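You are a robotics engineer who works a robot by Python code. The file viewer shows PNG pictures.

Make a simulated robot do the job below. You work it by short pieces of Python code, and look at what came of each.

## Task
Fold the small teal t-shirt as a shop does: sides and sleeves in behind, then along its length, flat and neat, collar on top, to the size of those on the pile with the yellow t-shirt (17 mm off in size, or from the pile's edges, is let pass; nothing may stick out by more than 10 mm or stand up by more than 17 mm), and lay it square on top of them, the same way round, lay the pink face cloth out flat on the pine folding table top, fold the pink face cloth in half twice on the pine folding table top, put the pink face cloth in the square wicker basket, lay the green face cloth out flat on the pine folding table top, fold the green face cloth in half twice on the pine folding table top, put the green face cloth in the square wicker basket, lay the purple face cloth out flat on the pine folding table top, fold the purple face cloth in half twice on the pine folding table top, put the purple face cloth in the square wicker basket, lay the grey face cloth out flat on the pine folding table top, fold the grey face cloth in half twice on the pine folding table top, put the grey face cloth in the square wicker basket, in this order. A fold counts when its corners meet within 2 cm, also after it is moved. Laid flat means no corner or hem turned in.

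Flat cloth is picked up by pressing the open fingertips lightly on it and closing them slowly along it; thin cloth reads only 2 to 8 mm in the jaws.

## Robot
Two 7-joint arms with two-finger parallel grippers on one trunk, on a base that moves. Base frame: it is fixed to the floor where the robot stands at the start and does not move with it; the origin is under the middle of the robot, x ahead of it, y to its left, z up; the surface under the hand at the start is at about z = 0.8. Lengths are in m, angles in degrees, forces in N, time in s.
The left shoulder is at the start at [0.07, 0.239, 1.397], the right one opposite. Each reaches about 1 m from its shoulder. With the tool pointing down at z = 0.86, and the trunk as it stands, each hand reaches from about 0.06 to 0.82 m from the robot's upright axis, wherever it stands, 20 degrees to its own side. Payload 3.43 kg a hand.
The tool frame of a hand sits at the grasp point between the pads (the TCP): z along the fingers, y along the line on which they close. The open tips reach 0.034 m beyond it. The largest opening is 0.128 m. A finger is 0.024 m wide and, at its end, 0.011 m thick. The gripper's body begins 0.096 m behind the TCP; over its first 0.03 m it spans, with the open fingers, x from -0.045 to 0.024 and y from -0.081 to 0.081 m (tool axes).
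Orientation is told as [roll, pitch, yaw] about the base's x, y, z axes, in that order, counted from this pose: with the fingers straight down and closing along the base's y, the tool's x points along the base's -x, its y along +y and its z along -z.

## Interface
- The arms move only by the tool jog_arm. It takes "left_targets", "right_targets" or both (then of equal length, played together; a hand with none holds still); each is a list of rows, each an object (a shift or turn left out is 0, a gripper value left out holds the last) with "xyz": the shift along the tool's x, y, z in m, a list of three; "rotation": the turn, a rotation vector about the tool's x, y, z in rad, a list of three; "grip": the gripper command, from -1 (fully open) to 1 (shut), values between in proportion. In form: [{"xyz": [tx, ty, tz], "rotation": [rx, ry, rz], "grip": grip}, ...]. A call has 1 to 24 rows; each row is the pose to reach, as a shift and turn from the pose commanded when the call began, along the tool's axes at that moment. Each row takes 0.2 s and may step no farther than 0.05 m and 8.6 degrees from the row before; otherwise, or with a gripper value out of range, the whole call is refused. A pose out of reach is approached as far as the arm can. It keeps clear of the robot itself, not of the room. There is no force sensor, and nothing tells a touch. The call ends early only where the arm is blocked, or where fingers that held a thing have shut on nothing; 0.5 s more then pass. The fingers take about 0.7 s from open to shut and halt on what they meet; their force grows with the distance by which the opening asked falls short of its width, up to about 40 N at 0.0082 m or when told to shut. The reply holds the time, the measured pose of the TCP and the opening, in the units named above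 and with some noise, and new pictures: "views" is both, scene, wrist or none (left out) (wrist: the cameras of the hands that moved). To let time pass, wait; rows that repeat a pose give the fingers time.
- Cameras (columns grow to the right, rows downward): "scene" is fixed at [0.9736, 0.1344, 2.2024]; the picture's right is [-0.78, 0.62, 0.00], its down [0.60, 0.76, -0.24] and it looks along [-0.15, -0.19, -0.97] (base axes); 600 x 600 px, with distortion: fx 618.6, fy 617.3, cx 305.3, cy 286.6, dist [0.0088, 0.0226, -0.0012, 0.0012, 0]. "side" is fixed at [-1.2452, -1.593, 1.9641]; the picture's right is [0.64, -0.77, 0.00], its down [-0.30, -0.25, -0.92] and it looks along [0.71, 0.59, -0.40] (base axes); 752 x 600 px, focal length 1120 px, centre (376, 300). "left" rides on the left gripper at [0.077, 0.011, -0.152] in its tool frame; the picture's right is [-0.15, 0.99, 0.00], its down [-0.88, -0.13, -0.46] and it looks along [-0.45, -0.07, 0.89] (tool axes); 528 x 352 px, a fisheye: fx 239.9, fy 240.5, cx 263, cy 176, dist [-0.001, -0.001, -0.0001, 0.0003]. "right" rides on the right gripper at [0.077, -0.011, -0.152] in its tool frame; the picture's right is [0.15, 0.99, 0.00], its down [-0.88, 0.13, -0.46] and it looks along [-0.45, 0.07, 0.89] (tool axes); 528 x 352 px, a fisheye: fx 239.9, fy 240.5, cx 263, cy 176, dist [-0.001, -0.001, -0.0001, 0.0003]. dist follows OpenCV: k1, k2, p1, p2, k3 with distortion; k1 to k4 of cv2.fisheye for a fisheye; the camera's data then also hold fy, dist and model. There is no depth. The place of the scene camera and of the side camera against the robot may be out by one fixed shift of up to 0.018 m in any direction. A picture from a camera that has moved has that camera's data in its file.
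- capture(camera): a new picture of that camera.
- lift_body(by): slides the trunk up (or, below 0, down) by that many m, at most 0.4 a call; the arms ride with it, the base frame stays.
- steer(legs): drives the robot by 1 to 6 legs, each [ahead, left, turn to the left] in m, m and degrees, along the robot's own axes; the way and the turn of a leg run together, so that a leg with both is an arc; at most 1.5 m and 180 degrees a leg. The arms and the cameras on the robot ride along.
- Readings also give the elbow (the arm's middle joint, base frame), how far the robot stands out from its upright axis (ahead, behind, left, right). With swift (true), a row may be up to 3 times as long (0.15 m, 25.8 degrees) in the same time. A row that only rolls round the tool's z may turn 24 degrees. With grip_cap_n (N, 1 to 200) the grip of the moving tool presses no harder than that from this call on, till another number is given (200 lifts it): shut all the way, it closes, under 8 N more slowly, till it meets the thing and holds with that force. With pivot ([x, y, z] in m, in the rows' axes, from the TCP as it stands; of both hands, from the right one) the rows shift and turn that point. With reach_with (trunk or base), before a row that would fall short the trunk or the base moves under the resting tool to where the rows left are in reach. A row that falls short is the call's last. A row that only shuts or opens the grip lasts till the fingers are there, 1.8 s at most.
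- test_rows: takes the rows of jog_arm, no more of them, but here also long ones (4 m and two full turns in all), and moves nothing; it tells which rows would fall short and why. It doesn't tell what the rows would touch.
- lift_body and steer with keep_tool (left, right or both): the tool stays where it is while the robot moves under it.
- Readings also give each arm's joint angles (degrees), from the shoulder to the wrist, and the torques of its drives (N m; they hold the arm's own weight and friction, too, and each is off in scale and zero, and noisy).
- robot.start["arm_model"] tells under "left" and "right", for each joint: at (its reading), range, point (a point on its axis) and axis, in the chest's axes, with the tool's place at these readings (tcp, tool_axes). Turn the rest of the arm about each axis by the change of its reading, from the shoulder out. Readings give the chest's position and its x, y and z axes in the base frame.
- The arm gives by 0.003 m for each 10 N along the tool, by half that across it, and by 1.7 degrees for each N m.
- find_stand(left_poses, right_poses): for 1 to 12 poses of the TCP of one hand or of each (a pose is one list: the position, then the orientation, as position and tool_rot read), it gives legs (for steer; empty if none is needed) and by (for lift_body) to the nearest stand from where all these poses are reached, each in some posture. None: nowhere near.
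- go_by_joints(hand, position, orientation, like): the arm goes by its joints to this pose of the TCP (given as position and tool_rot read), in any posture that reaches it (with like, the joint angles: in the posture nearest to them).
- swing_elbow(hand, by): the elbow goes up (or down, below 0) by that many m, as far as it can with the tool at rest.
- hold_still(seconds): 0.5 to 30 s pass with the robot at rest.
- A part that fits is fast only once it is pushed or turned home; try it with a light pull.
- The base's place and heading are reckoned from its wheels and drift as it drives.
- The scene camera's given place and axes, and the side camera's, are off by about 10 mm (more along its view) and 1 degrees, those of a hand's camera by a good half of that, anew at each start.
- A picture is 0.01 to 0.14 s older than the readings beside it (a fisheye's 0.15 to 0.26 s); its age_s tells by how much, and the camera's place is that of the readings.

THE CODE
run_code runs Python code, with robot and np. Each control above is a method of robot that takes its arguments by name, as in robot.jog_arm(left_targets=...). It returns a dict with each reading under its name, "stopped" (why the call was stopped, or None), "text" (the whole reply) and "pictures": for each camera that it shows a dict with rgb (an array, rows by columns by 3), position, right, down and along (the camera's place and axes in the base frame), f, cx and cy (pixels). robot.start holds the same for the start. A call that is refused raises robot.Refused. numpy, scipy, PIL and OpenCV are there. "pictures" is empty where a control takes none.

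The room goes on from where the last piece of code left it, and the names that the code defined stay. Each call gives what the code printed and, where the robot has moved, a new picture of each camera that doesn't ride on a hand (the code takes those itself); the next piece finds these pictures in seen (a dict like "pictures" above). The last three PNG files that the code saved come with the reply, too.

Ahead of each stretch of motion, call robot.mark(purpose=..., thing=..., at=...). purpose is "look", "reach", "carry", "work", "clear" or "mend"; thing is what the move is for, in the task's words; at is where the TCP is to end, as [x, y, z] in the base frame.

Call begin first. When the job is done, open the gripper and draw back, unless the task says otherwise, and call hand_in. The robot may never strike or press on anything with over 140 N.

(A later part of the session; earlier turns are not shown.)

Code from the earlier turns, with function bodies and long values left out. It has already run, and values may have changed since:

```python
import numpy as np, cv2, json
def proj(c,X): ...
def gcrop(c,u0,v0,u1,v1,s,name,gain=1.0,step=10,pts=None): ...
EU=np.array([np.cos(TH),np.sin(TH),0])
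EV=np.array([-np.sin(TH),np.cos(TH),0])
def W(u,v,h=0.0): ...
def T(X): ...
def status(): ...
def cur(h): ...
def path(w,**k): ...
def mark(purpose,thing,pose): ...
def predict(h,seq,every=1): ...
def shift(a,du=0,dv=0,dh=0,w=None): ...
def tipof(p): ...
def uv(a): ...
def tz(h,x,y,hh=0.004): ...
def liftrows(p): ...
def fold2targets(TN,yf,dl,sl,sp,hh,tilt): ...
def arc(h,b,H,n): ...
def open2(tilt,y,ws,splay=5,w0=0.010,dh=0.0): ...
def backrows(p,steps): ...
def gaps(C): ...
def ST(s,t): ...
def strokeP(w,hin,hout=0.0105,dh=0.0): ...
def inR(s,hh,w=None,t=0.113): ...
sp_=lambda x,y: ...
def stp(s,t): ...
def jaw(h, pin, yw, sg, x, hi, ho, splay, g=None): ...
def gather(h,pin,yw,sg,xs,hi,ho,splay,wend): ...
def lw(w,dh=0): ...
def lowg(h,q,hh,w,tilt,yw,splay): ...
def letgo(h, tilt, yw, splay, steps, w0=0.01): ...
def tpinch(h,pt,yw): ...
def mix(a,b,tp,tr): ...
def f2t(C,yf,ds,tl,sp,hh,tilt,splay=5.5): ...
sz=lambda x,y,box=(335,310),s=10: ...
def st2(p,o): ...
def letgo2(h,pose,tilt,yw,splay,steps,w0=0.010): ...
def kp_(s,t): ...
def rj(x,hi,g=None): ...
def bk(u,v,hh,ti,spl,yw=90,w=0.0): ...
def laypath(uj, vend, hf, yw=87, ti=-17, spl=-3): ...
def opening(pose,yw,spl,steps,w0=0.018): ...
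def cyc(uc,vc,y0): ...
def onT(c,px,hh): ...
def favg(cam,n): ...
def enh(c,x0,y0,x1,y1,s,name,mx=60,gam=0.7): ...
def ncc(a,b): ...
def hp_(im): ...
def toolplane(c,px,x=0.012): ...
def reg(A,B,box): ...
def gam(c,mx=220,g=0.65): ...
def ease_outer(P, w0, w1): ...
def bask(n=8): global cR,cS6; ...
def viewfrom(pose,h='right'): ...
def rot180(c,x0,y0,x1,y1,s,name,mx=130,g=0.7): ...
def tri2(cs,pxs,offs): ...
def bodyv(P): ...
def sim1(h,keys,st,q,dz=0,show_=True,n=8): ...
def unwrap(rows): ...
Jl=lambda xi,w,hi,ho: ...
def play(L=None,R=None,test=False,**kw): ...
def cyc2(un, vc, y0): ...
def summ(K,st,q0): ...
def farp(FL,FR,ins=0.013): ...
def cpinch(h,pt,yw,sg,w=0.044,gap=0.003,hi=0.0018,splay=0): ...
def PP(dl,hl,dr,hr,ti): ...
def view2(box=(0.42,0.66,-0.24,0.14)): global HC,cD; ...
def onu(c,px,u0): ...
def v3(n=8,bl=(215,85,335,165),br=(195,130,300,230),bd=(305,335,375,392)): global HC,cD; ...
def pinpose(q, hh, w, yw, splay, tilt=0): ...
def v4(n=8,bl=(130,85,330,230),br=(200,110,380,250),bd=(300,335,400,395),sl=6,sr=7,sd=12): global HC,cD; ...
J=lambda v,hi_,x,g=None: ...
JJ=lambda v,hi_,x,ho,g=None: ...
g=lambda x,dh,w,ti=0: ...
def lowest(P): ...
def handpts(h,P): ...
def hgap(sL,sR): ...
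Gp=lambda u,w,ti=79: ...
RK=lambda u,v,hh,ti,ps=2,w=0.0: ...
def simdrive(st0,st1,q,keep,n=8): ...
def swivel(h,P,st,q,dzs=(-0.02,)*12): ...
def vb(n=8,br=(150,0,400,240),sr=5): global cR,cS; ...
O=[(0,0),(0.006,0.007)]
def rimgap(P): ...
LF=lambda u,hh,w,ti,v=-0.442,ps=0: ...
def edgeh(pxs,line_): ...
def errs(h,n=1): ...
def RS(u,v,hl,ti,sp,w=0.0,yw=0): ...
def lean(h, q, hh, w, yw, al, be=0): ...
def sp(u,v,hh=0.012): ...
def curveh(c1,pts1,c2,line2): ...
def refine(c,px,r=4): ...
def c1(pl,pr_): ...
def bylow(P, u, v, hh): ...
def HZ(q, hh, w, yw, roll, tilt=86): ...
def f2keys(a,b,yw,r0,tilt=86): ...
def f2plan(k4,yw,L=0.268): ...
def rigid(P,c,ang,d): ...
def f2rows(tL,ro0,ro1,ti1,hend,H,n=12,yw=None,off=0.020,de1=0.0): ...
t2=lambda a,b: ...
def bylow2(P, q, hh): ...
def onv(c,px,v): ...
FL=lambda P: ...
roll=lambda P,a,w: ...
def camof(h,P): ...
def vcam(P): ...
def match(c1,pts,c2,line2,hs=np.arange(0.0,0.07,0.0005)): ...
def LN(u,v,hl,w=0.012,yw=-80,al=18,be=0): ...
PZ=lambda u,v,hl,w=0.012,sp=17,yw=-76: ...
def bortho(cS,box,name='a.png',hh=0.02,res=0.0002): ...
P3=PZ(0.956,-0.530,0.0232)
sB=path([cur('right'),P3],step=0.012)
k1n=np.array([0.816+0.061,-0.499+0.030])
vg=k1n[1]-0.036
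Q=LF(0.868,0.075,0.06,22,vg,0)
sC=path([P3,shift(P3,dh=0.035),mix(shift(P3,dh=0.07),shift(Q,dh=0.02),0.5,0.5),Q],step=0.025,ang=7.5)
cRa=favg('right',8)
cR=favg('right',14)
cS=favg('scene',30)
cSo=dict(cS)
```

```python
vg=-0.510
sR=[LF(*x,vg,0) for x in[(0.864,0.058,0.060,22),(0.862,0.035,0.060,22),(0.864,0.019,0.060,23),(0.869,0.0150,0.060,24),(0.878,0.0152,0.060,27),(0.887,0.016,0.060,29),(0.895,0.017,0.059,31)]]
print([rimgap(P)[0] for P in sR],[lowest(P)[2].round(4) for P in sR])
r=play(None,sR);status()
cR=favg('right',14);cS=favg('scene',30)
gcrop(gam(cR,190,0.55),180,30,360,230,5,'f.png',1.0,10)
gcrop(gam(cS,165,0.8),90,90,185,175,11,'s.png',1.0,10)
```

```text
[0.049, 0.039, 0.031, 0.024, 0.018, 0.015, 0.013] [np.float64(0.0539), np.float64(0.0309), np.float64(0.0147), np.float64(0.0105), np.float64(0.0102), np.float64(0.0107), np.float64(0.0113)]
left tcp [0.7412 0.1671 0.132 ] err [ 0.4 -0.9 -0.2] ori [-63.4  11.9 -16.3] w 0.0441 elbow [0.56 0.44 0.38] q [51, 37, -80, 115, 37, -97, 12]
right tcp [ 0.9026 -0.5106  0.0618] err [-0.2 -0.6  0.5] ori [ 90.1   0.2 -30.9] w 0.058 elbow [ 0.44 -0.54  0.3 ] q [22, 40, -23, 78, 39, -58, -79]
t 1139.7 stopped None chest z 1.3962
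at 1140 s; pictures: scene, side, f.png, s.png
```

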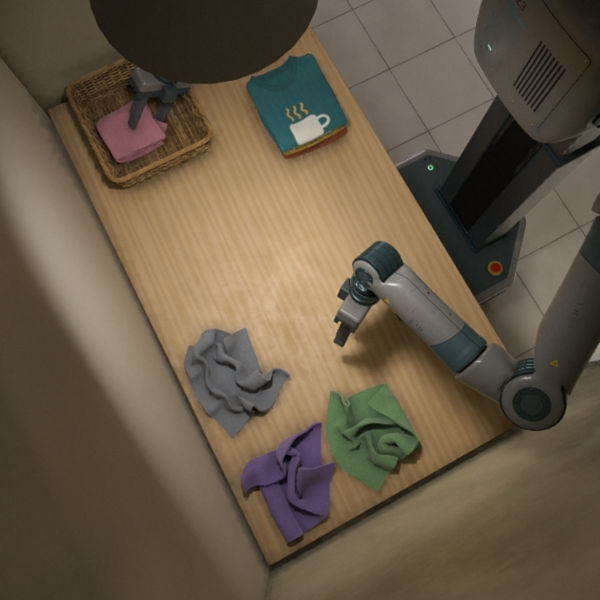

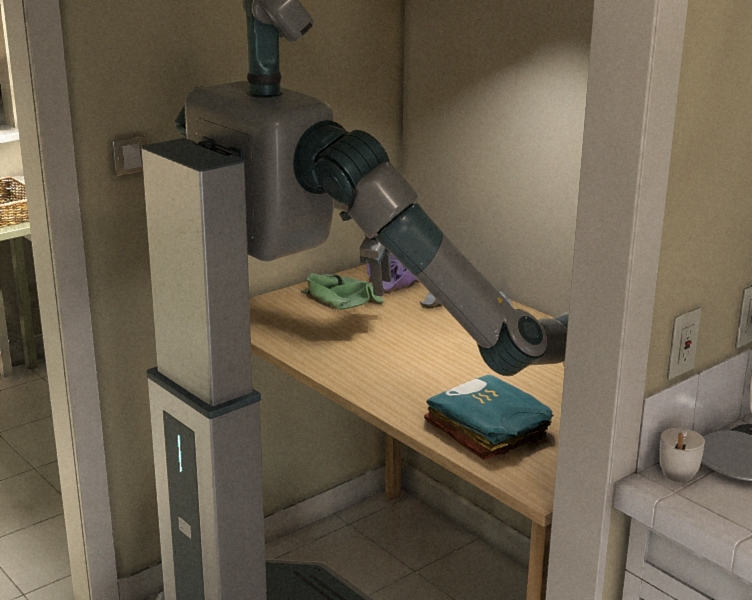

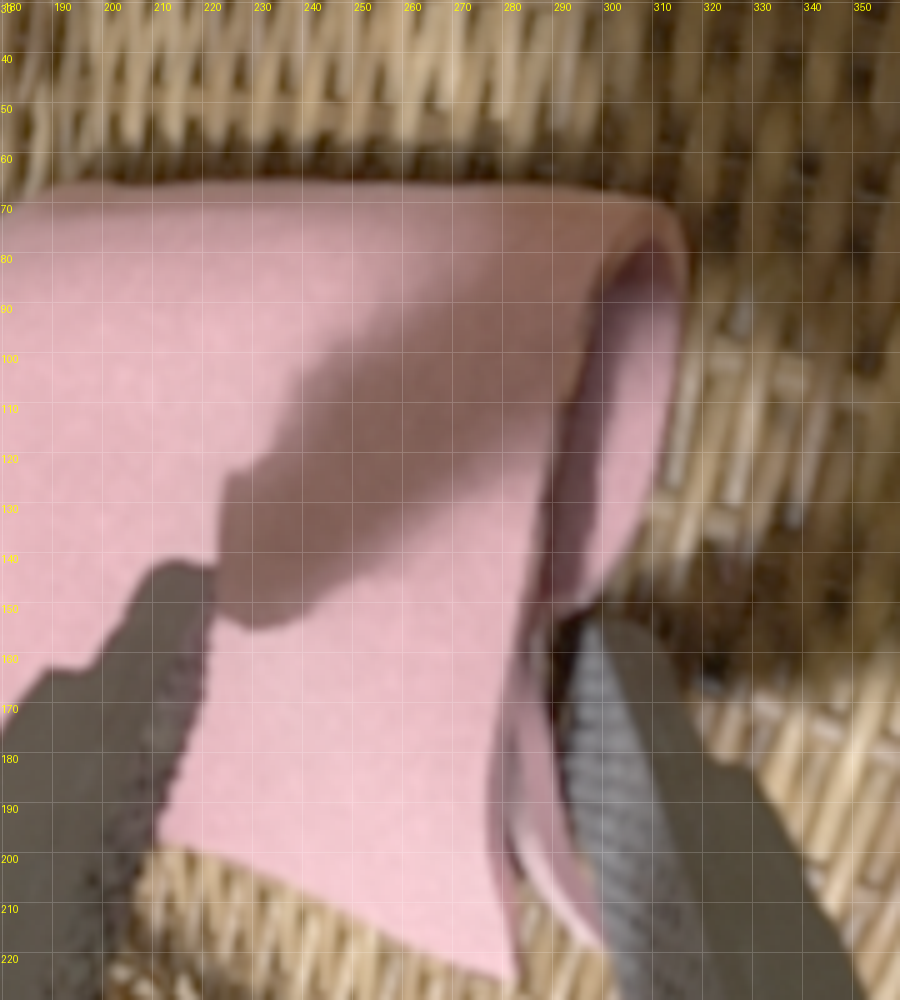

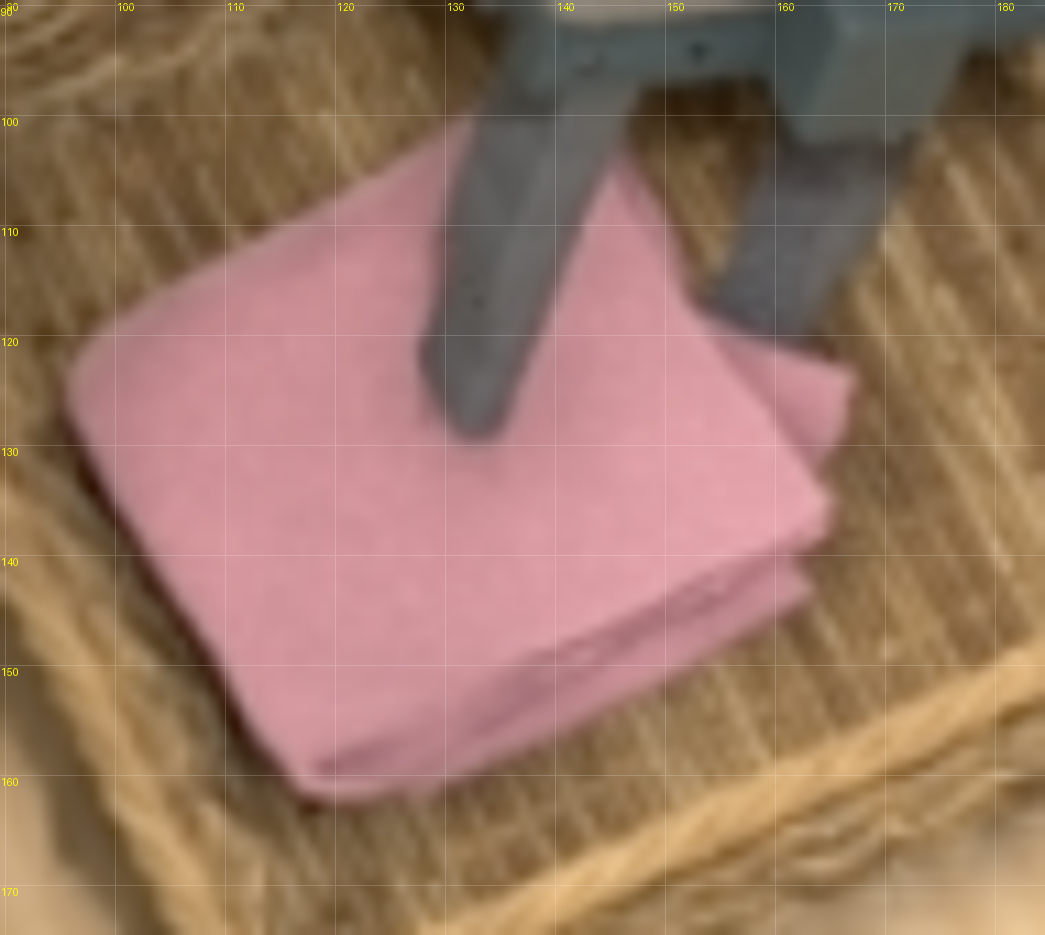

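```python
sR=[LF(*x,vg,0) for x in[(0.902,0.018,0.057,32),(0.909,0.022,0.052,33),(0.915,0.028,0.044,34),(0.919,0.034,0.035,35),(0.921,0.039,0.027,36),(0.922,0.042,0.020,37)]]
Pc=LF(0.922,0.043,0.012,37,vg,0);sR+=[shift(Pc,w=0.0)]*2
r=play(None,sR,grip_cap_n=20);status()
cR=favg('right',14);cS=favg('scene',30)
gcrop(gam(cR,190,0.55),170,40,350,260,5,'f.png',1.0,10)
gcrop(gam(cS,165,0.8),85,85,180,170,11,'s.png',1.0,10)
```

```text
left tcp [0.7413 0.1671 0.1319] err [ 0.5 -0.9 -0.3] ori [-63.4  11.9 -16.3] w 0.0441 elbow [0.56 0.44 0.38] q [51, 37, -80, 115, 37, -97, 12]
right tcp [ 0.9065 -0.5109  0.0739] err [ 0.2 -0.9  0.1] ori [ 90.1   0.2 -37.1] w 0.0107 elbow [ 0.43 -0.55  0.3 ] q [19, 41, -21, 81, 36, -52, -77]
t 1141.9 stopped None chest z 1.3962
at 1142 s; pictures: scene, side, f.png, s.png
```

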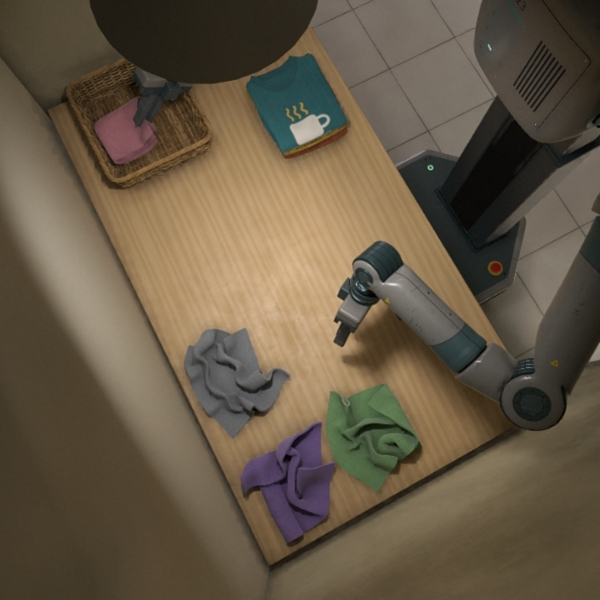

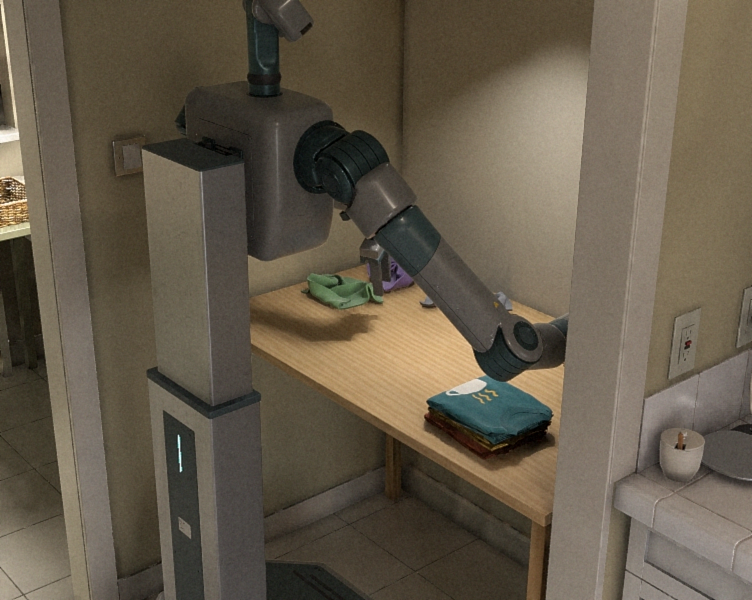

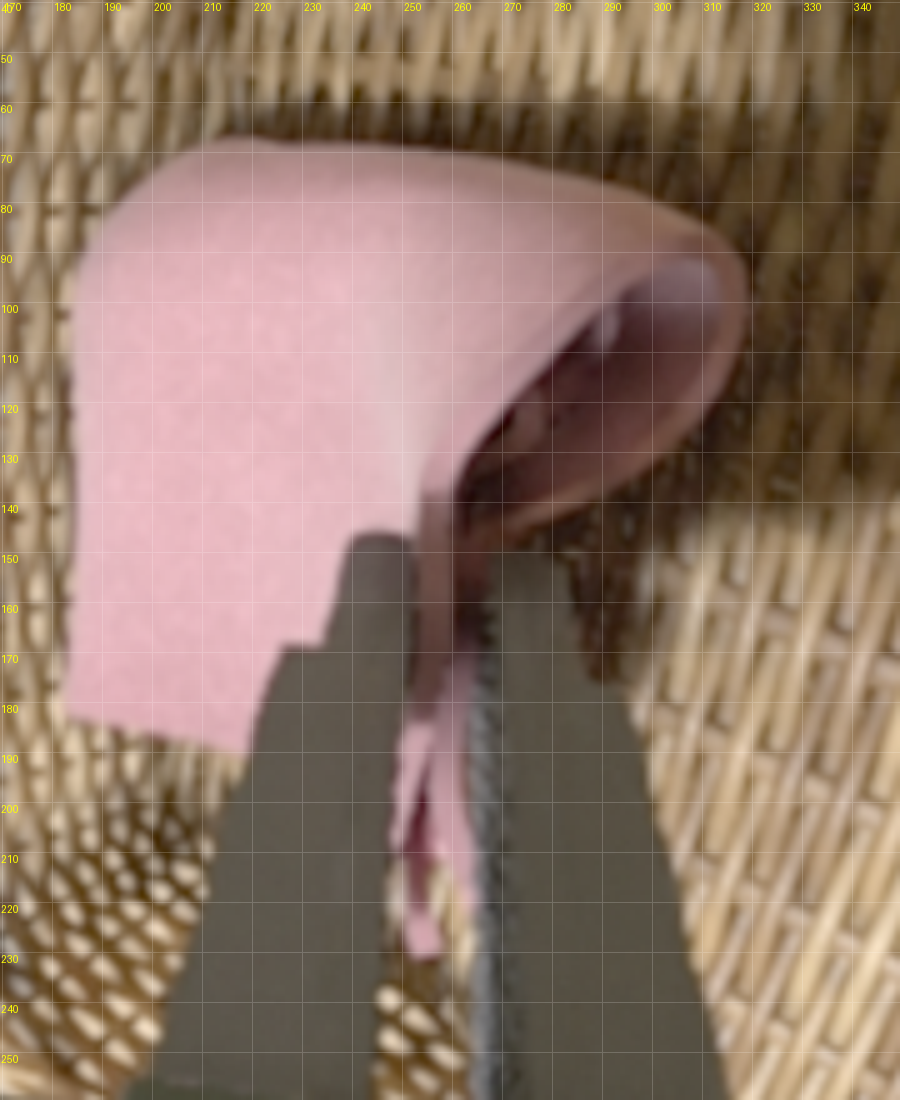

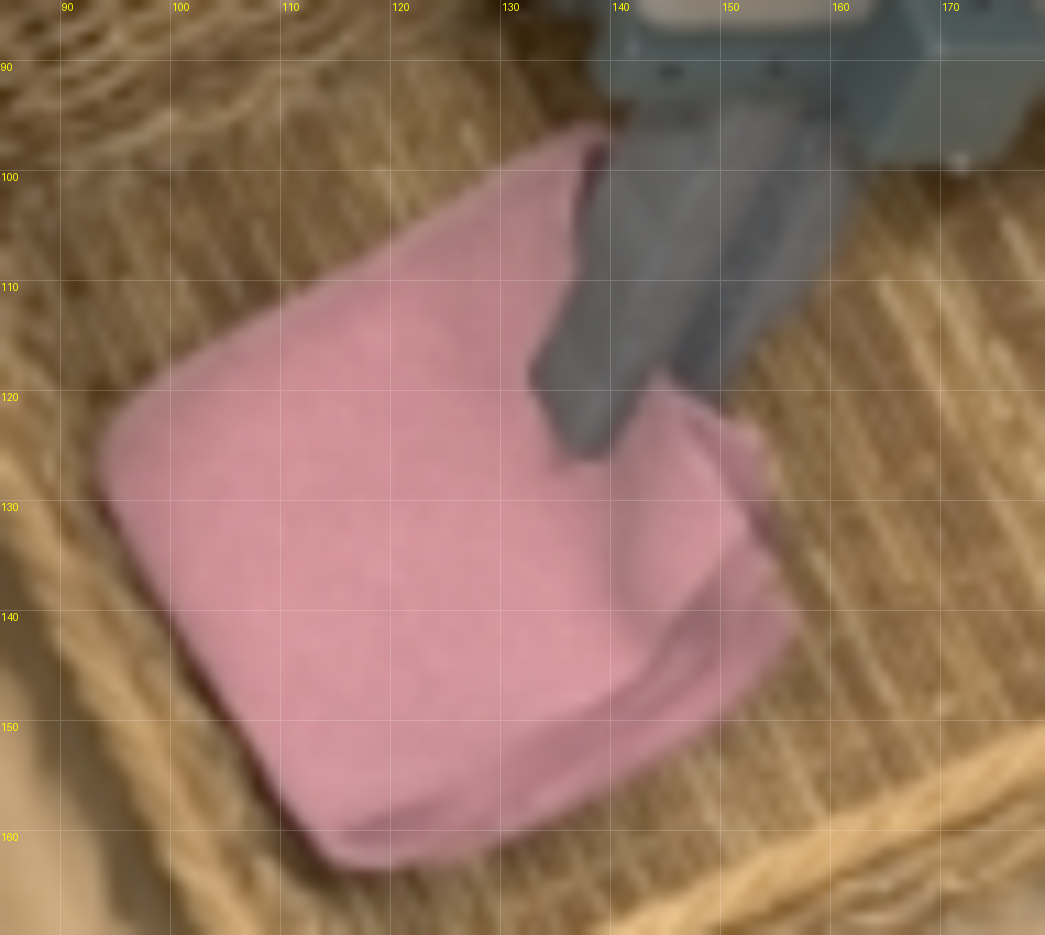

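```python
t0=tipof(cur('right'));print(t0)
sR=path([cur('right'),RK(0.935,-0.508,0.085,33,0),RK(0.955,-0.495,0.128,26,-3),RK(0.972,-0.480,0.160,20,-6)],step=0.016,ang=4);E=predict('right',sR)
r=play(None,sR,grip_cap_n=25);status()
cR=favg('right',14);cS=favg('scene',30)
gcrop(gam(cR,190,0.55),190,30,350,260,4,'f.png',1.0,10)
gcrop(gam(cS,165,0.8),75,70,170,180,10,'s.png',1.0,10)
```

```text
[ 0.92679181 -0.51        0.04661089]
right elbow v range -0.55 -0.52 h min 0.3 end [ 0.55 -0.52  0.36] q [43, 36, -27, 74, 39, -84, -72] res 0.0002
left tcp [0.7416 0.1674 0.1317] err [ 0.7 -0.7 -0.5] ori [-63.3  11.8 -16.4] w 0.0441 elbow [0.56 0.44 0.38] q [51, 37, -80, 116, 37, -97, 12]
right tcp [ 0.9611 -0.4787  0.1918] err [ 0.7  0.1 -0.1] ori [ 84.3  -2.3 -19.9] w 0.0093 elbow [ 0.55 -0.52  0.36] q [42, 36, -26, 75, 39, -85, -72]
t 1144.7 stopped None chest z 1.3962
at 1147 s; pictures: scene, side, f.png, s.png
```

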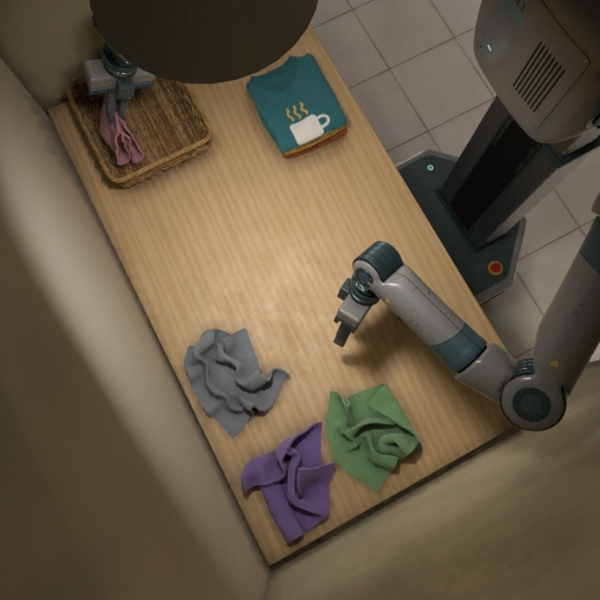

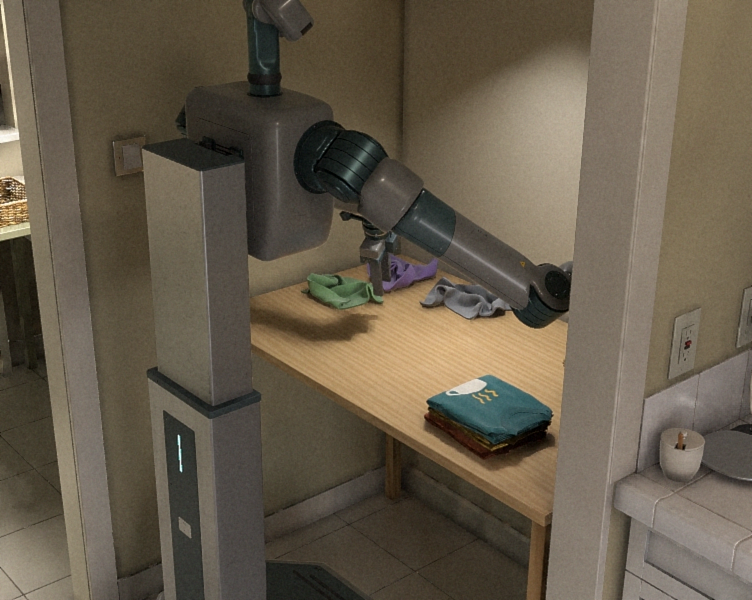

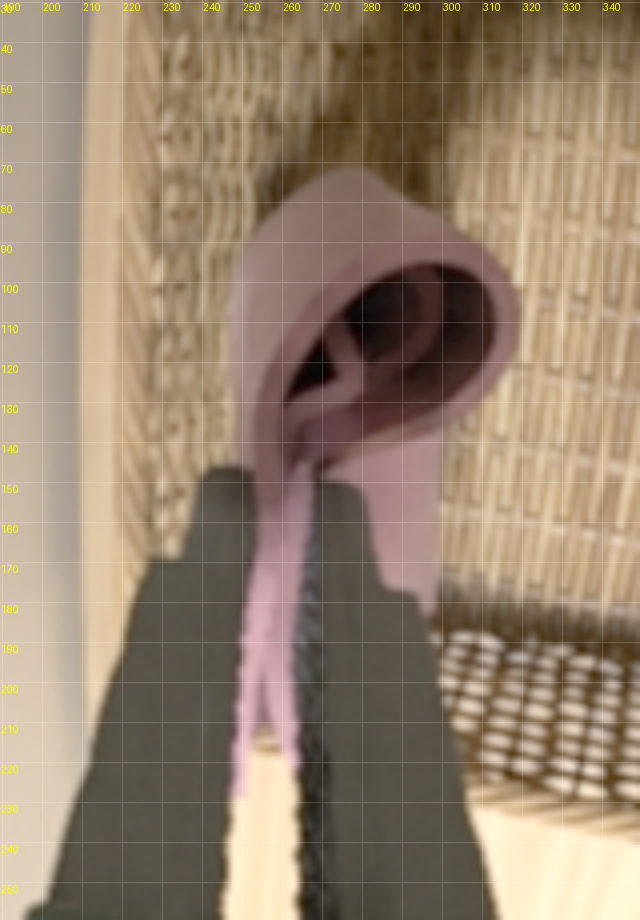

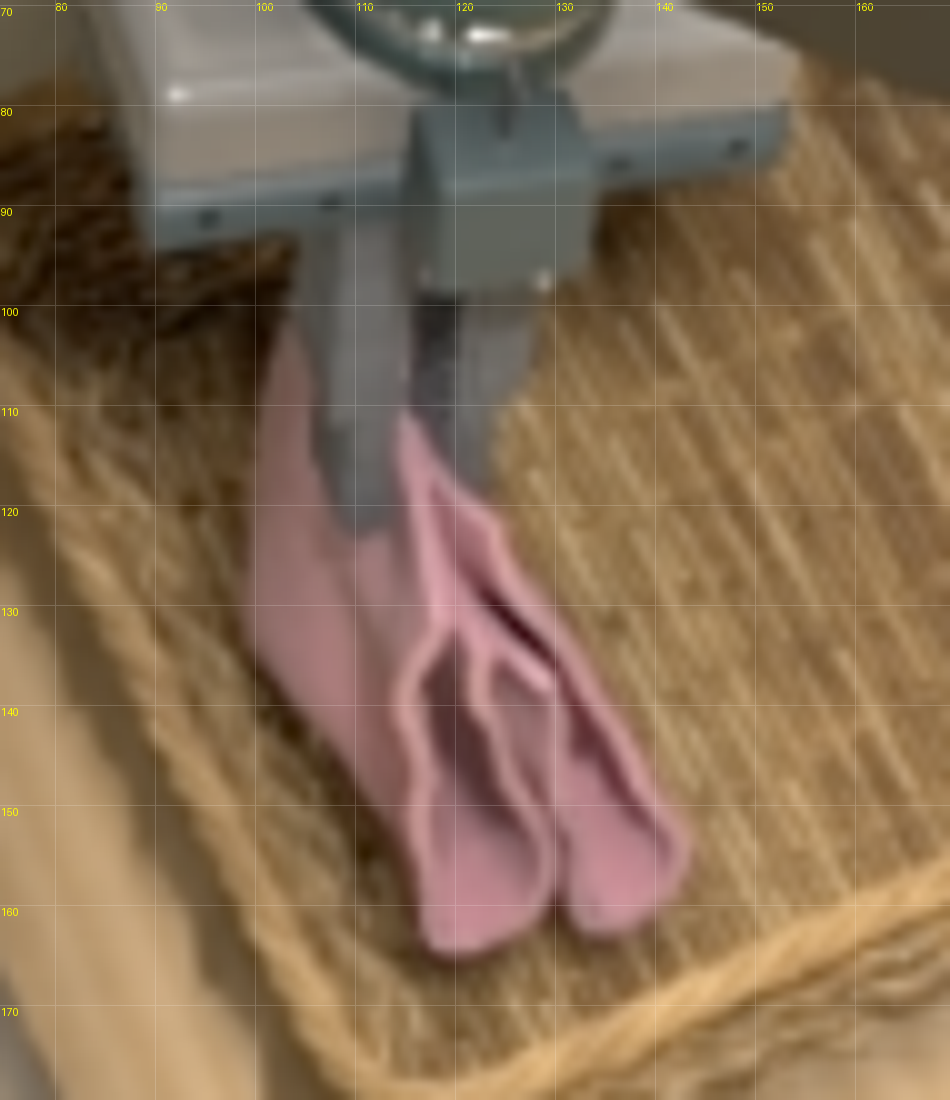

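```python
print('lower-left',tri2([cR,cS],[(298,183),(143,155)],O))
for hh in(0.03,0.045): print(hh,[ (onT(cS,p,hh)[:2]-np.array(O[1])).round(3).tolist() for p in[(143,155),(135,163),(119,165),(99,133)]])
for x in[(0.865,0.033,20),(0.865,0.033,22),(0.87,0.033,23),(0.875,0.033,24),(0.865,0.05,24),(0.87,0.05,26),(0.88,0.06,30),(0.90,0.075,34)]: print(x,rimgap(RK(x[0],-0.495,x[1],x[2],0,0.01)))
for x in[(0.86,0.029,0.02,19),(0.85,0.026,0.036,15),(0.838,0.024,0.05,10),(0.826,0.025,0.058,5),(0.822,0.028,0.06,2)]: print(x,rimgap(LF(*x,-0.495)))
```

```text
lower-left (array([ 0.9535, -0.4239,  0.0646]), [0.001, 0.001])
0.03 [[0.955, -0.443], [0.981, -0.433], [1.016, -0.446], [1.025, -0.544]]
0.045 [[0.955, -0.435], [0.98, -0.425], [1.016, -0.438], [1.024, -0.535]]
(0.865, 0.033, 20) (0.039, 0.081)
(0.865, 0.033, 22) (0.036, 0.08)
(0.87, 0.033, 23) (0.039, 0.078)
(0.875, 0.033, 24) (0.038, 0.076)
(0.865, 0.05, 24) (0.04, 0.09)
(0.87, 0.05, 26) (0.042, 0.087)
(0.88, 0.06, 30) (0.051, 0.087)
(0.9, 0.075, 34) (0.05, 0.086)
(0.86, 0.029, 0.02, 19) (0.039, 0.08)
(0.85, 0.026, 0.036, 15) (0.034, 0.083)
(0.838, 0.024, 0.05, 10) (0.027, 0.086)
(0.826, 0.025, 0.058, 5) (0.021, 0.09)
(0.822, 0.028, 0.06, 2) (0.021, 0.094)
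at 1147 s; pictures: none, as the robot has not moved
```

```python
wR=[cur('right')]+[RK(*x) for x in[(1.005,-0.474,0.153,19,-10),(1.008,-0.474,0.120,19,-10),(0.975,-0.478,0.108,27,-7),(0.935,-0.484,0.088,33,-4),(0.897,-0.491,0.062,33,-1),(0.873,-0.496,0.041,31,0),(0.868,-0.499,0.031,30,0)]]
sR=path(wR,step=0.014,ang=4,smooth=2);E=predict('right',sR);print(len(sR),[rimgap(shift(P,w=0.01))[0] for P in sR[-7:]])
if min(rimgap(shift(P,w=0.01))[0] for P in sR)>0.014 and E[:,1].min()>-0.59:
    r=play(None,sR);status()
    cR=favg('right',14);cS=favg('scene',30)
    gcrop(gam(cR,190,0.55),160,30,350,260,4,'f.png',1.0,10)
    gcrop(gam(cS,165,0.8),100,75,195,170,11,'s.png',1.0,10)
```

```text
right elbow v range -0.57 -0.48 h min 0.3 end [ 0.4  -0.57  0.3 ] q [16, 44, -23, 88, 37, -59, -72] res 0.0002
18 [0.057, 0.048, 0.042, 0.04, 0.039, 0.031, 0.026]
left tcp [0.7412 0.1673 0.132 ] err [ 0.3 -0.8 -0.2] ori [-63.3  11.8 -16.4] w 0.0441 elbow [0.56 0.44 0.38] q [51, 37, -80, 115, 37, -97, 12]
right tcp [ 0.8511 -0.4991  0.0618] err [ 0.1 -0.1  1.4] ori [ 89.9   0.1 -30.4] w 0.0093 elbow [ 0.4  -0.57  0.3 ] q [15, 44, -23, 89, 37, -59, -71]
t 1150.9 stopped None chest z 1.3962
at 1151 s; pictures: scene, side, f.png, s.png
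```

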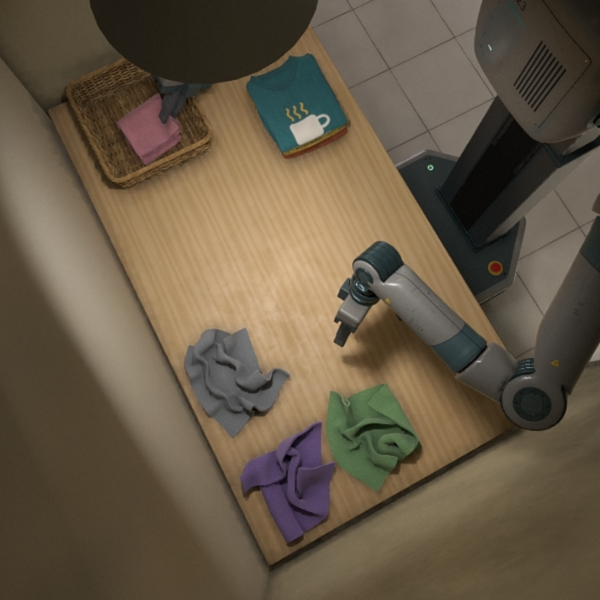

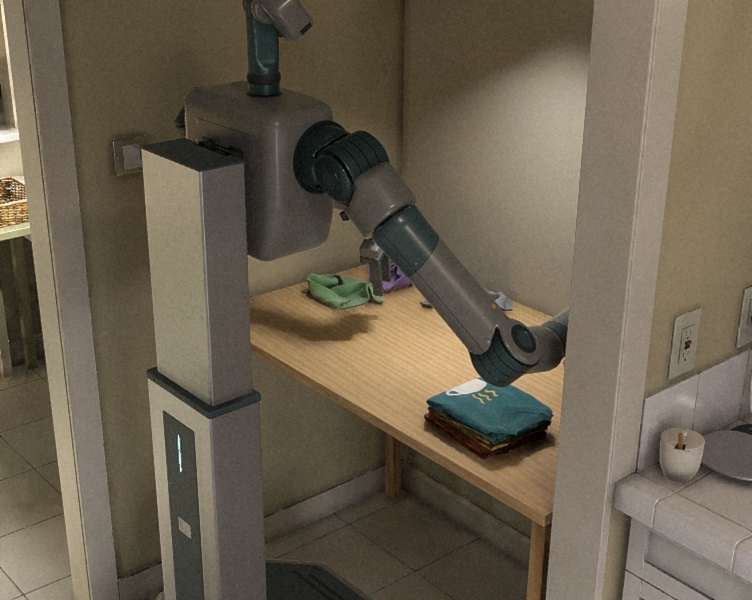

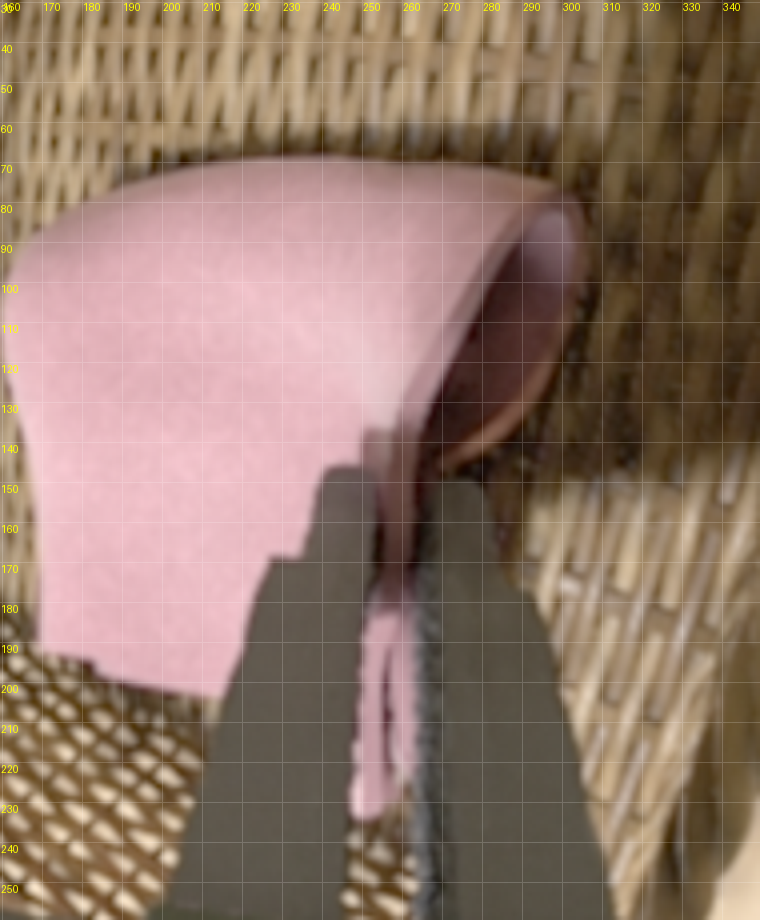

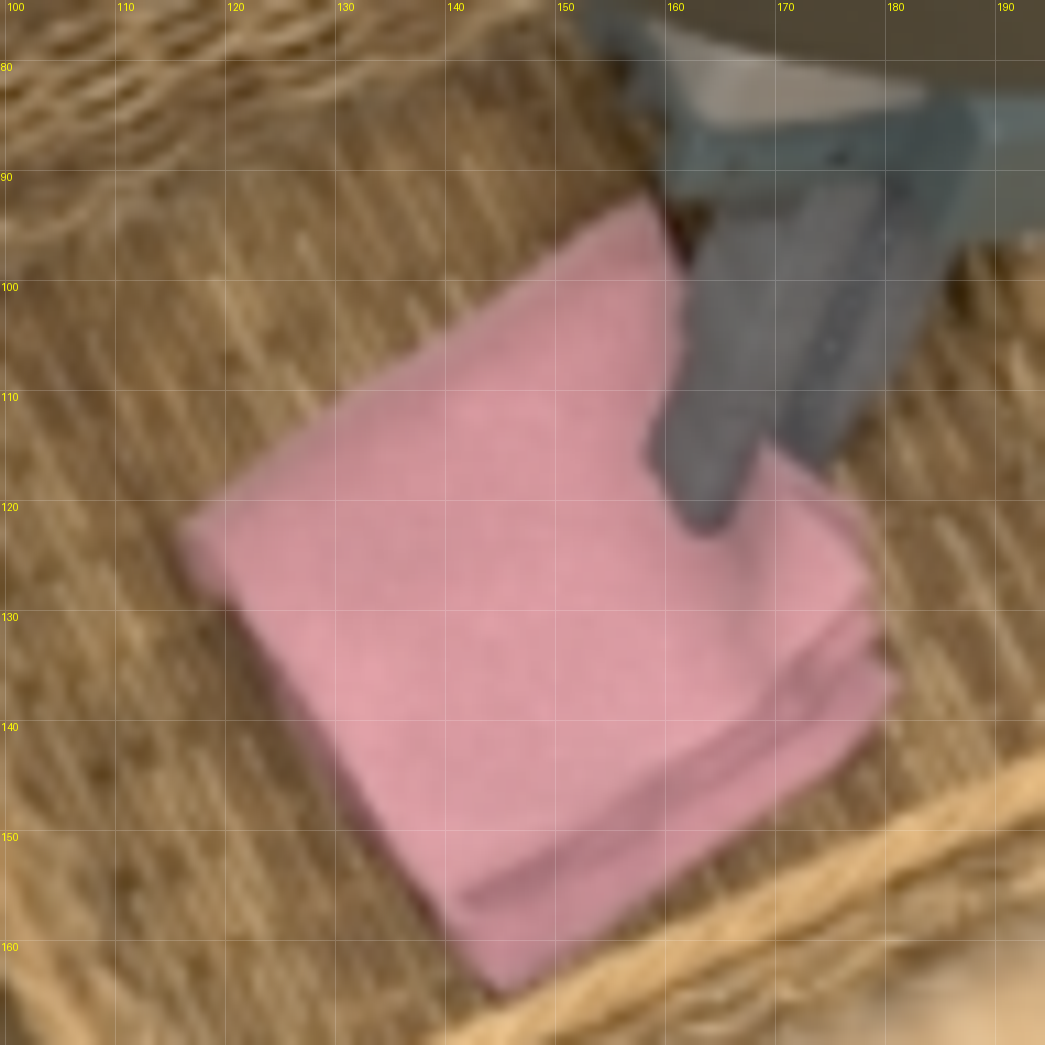

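```python
v_=-0.499
rel=[(0.8635,0.0287,0.017,30),(0.859,0.027,0.026,28),(0.852,0.025,0.035,24),(0.843,0.024,0.044,18),(0.834,0.024,0.052,12),(0.827,0.025,0.058,7),(0.823,0.029,0.062,4),(0.823,0.05,0.062,4),(0.826,0.08,0.062,5),(0.83,0.105,0.060,8)]
sR=[LF(*x,v_) for x in rel];print([rimgap(P)[0] for P in sR]);E=predict('right',sR)
mark('clear','pink face cloth',sR[-1])
if E[:,1].min()>-0.592:
    r=play(None,sR);status()
    cR=favg('right',14);cS=favg('scene',30)
    gcrop(gam(cR,200,0.6),150,40,330,230,6,'f.png',1.0,10)
    gcrop(gam(cS,165,0.8),110,80,205,170,11,'s.png',1.0,10)
```

```text
[0.026, 0.024, 0.022, 0.023, 0.021, 0.02, 0.02, 0.021, 0.026, 0.036]
right elbow v range -0.57 -0.54 h min 0.3 end [ 0.49 -0.56  0.35] q [34, 44, -29, 82, 49, -90, -75] res 0.0002
left tcp [0.7414 0.1671 0.1318] err [ 0.6 -0.9 -0.4] ori [-63.4  11.9 -16.3] w 0.0441 elbow [0.56 0.44 0.38] q [51, 37, -80, 115, 37, -97, 12]
right tcp [ 0.8554 -0.4991  0.1434] err [ 0.4 -0.1  0.6] ori [90.1 -0.1 -7.8] w 0.0592 elbow [ 0.49 -0.57  0.35] q [34, 44, -29, 83, 50, -90, -74]
t 1153.5 stopped None chest z 1.396
at 1154 s; pictures: scene, side, f.png, s.png
```

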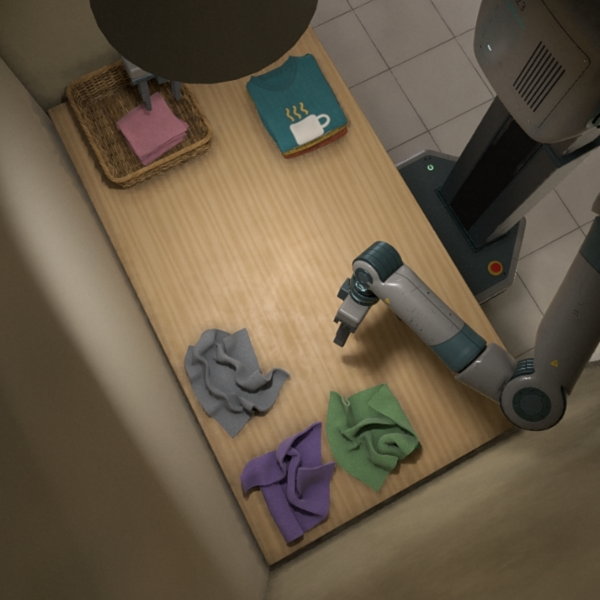

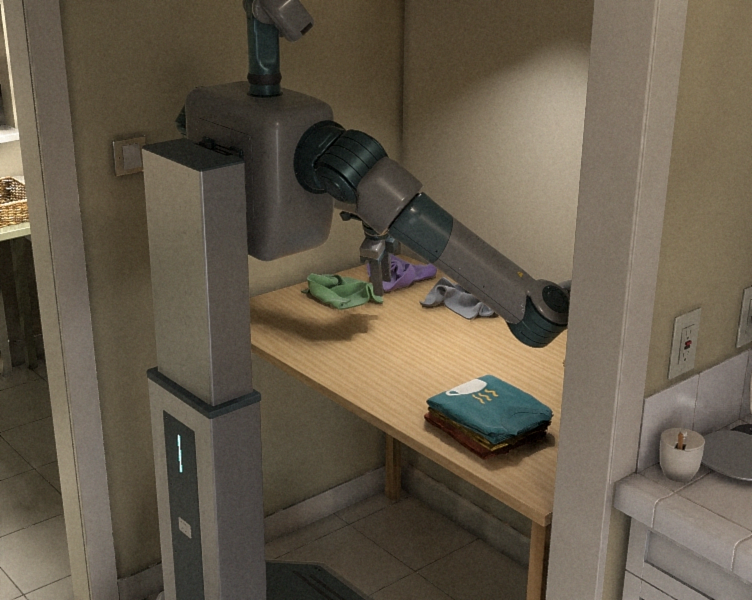

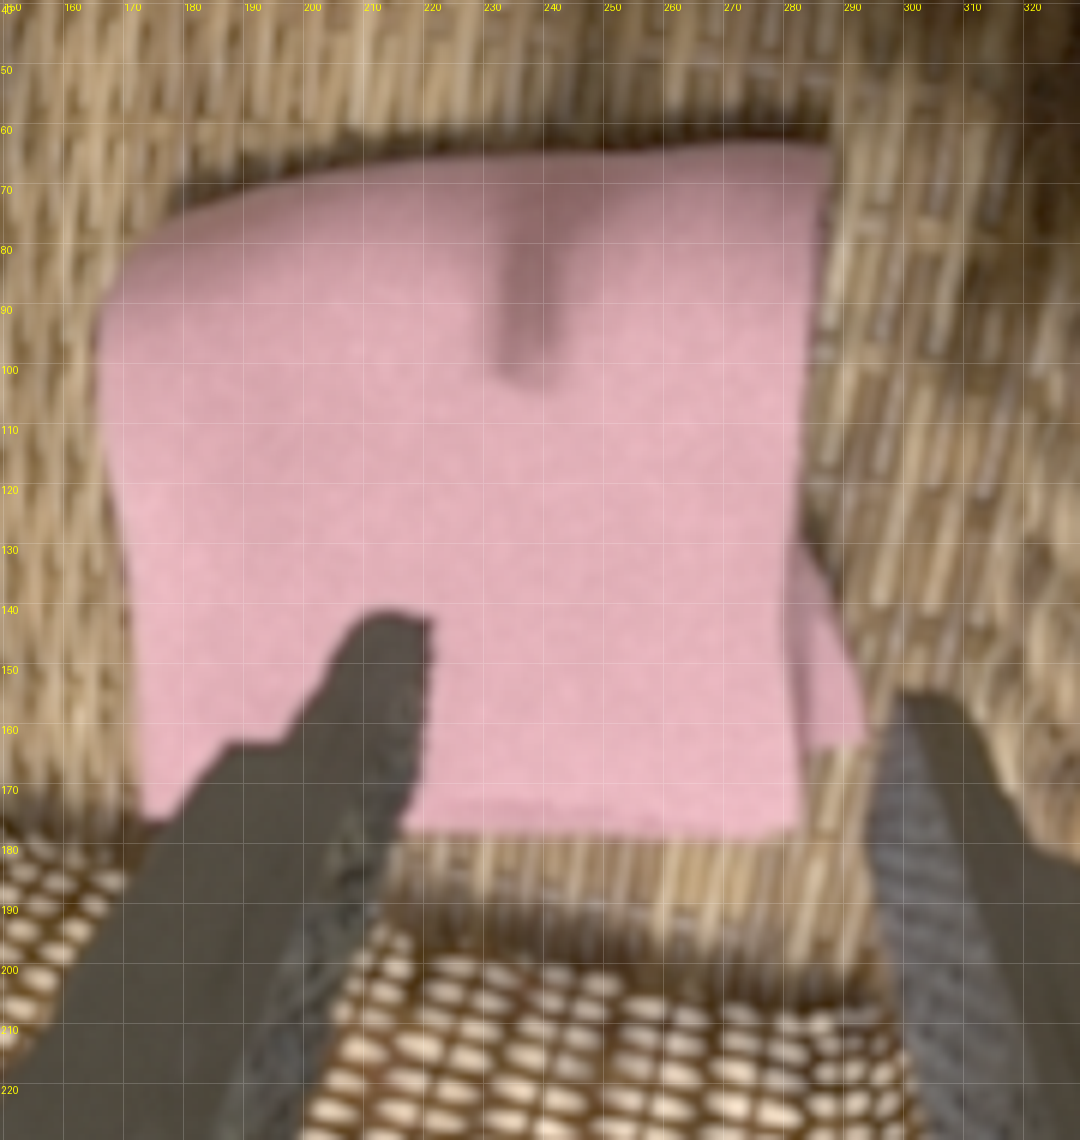

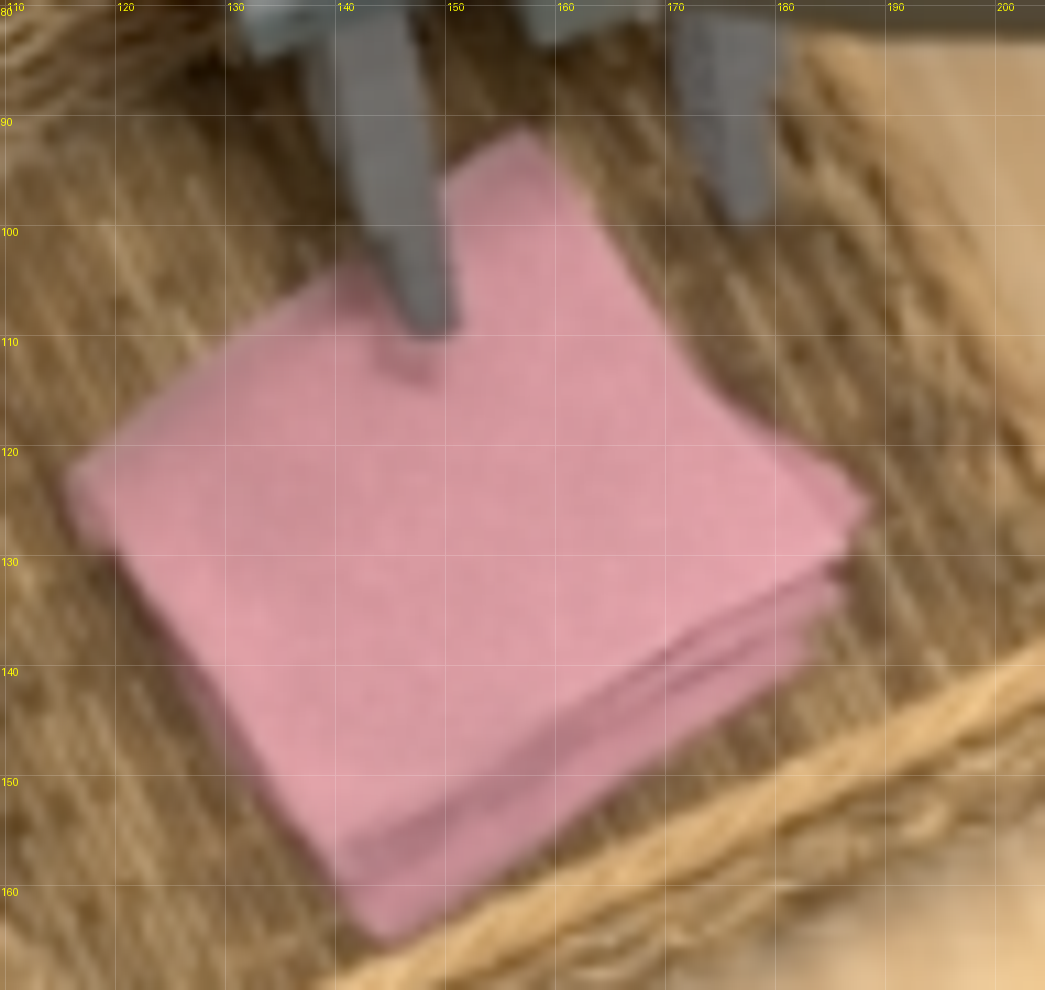

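```python
cR=favg('right',24);cS=favg('scene',50)
gcrop(gam(cR,215,1.2),255,125,305,195,15,'f.png',1.0,5)
gcrop(gam(cS,170,1.3),165,112,195,148,28,'s.png',1.0,2)
C={'k1':tri2([cR,cS],[(294,163.5),(188.5,125.3)],O),'k4':tri2([cR,cS],[(283,176),(186.3,129.5)],O),'k3':tri2([cR,cS],[(282,178),(186.3,133.5)],O),'k2':tri2([cR,cS],[(276,179),(183,139)],O)}
print(C)
for nm,px in[('k3',(186.3,133.5)),('k2',(183,139)),('k1',(188.5,125.3))]:
    print(nm,[((onT(cS,px,hh)-np.array([*O[1],0])).round(4).tolist(),proj(cR,W(*(onT(cS,px,hh)-np.array([*O[1],0]))))[0].round(1).tolist()) for hh in(0.012,0.02,0.028)])
```

```text
{'k1': (array([ 0.8243, -0.4679,  0.0196]), [0.0001, 0.0001]), 'k4': (array([ 0.8345, -0.4542,  0.0307]), [0.0002, 0.0002]), 'k3': (array([ 0.8368, -0.4483,  0.0241]), [0.0021, 0.0021]), 'k2': (array([ 0.8466, -0.4423,  0.0176]), [0.0052, 0.0052])}
k3 [([0.8381, -0.4548, 0.012], [280.9, 168.4]), ([0.8386, -0.4505, 0.02], [279.4, 174.2]), ([0.8391, -0.4462, 0.028], [277.9, 180.2])]
k2 [([0.8515, -0.4454, 0.012], [269.0, 173.0]), ([0.852, -0.4411, 0.02], [267.4, 178.8]), ([0.8524, -0.4369, 0.028], [265.7, 184.7])]
k1 [([0.8238, -0.4721, 0.012], [295.1, 158.0]), ([0.8244, -0.4677, 0.02], [293.8, 163.8]), ([0.825, -0.4633, 0.028], [292.4, 169.7])]
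at 1154 s; pictures: f.png, s.png
```

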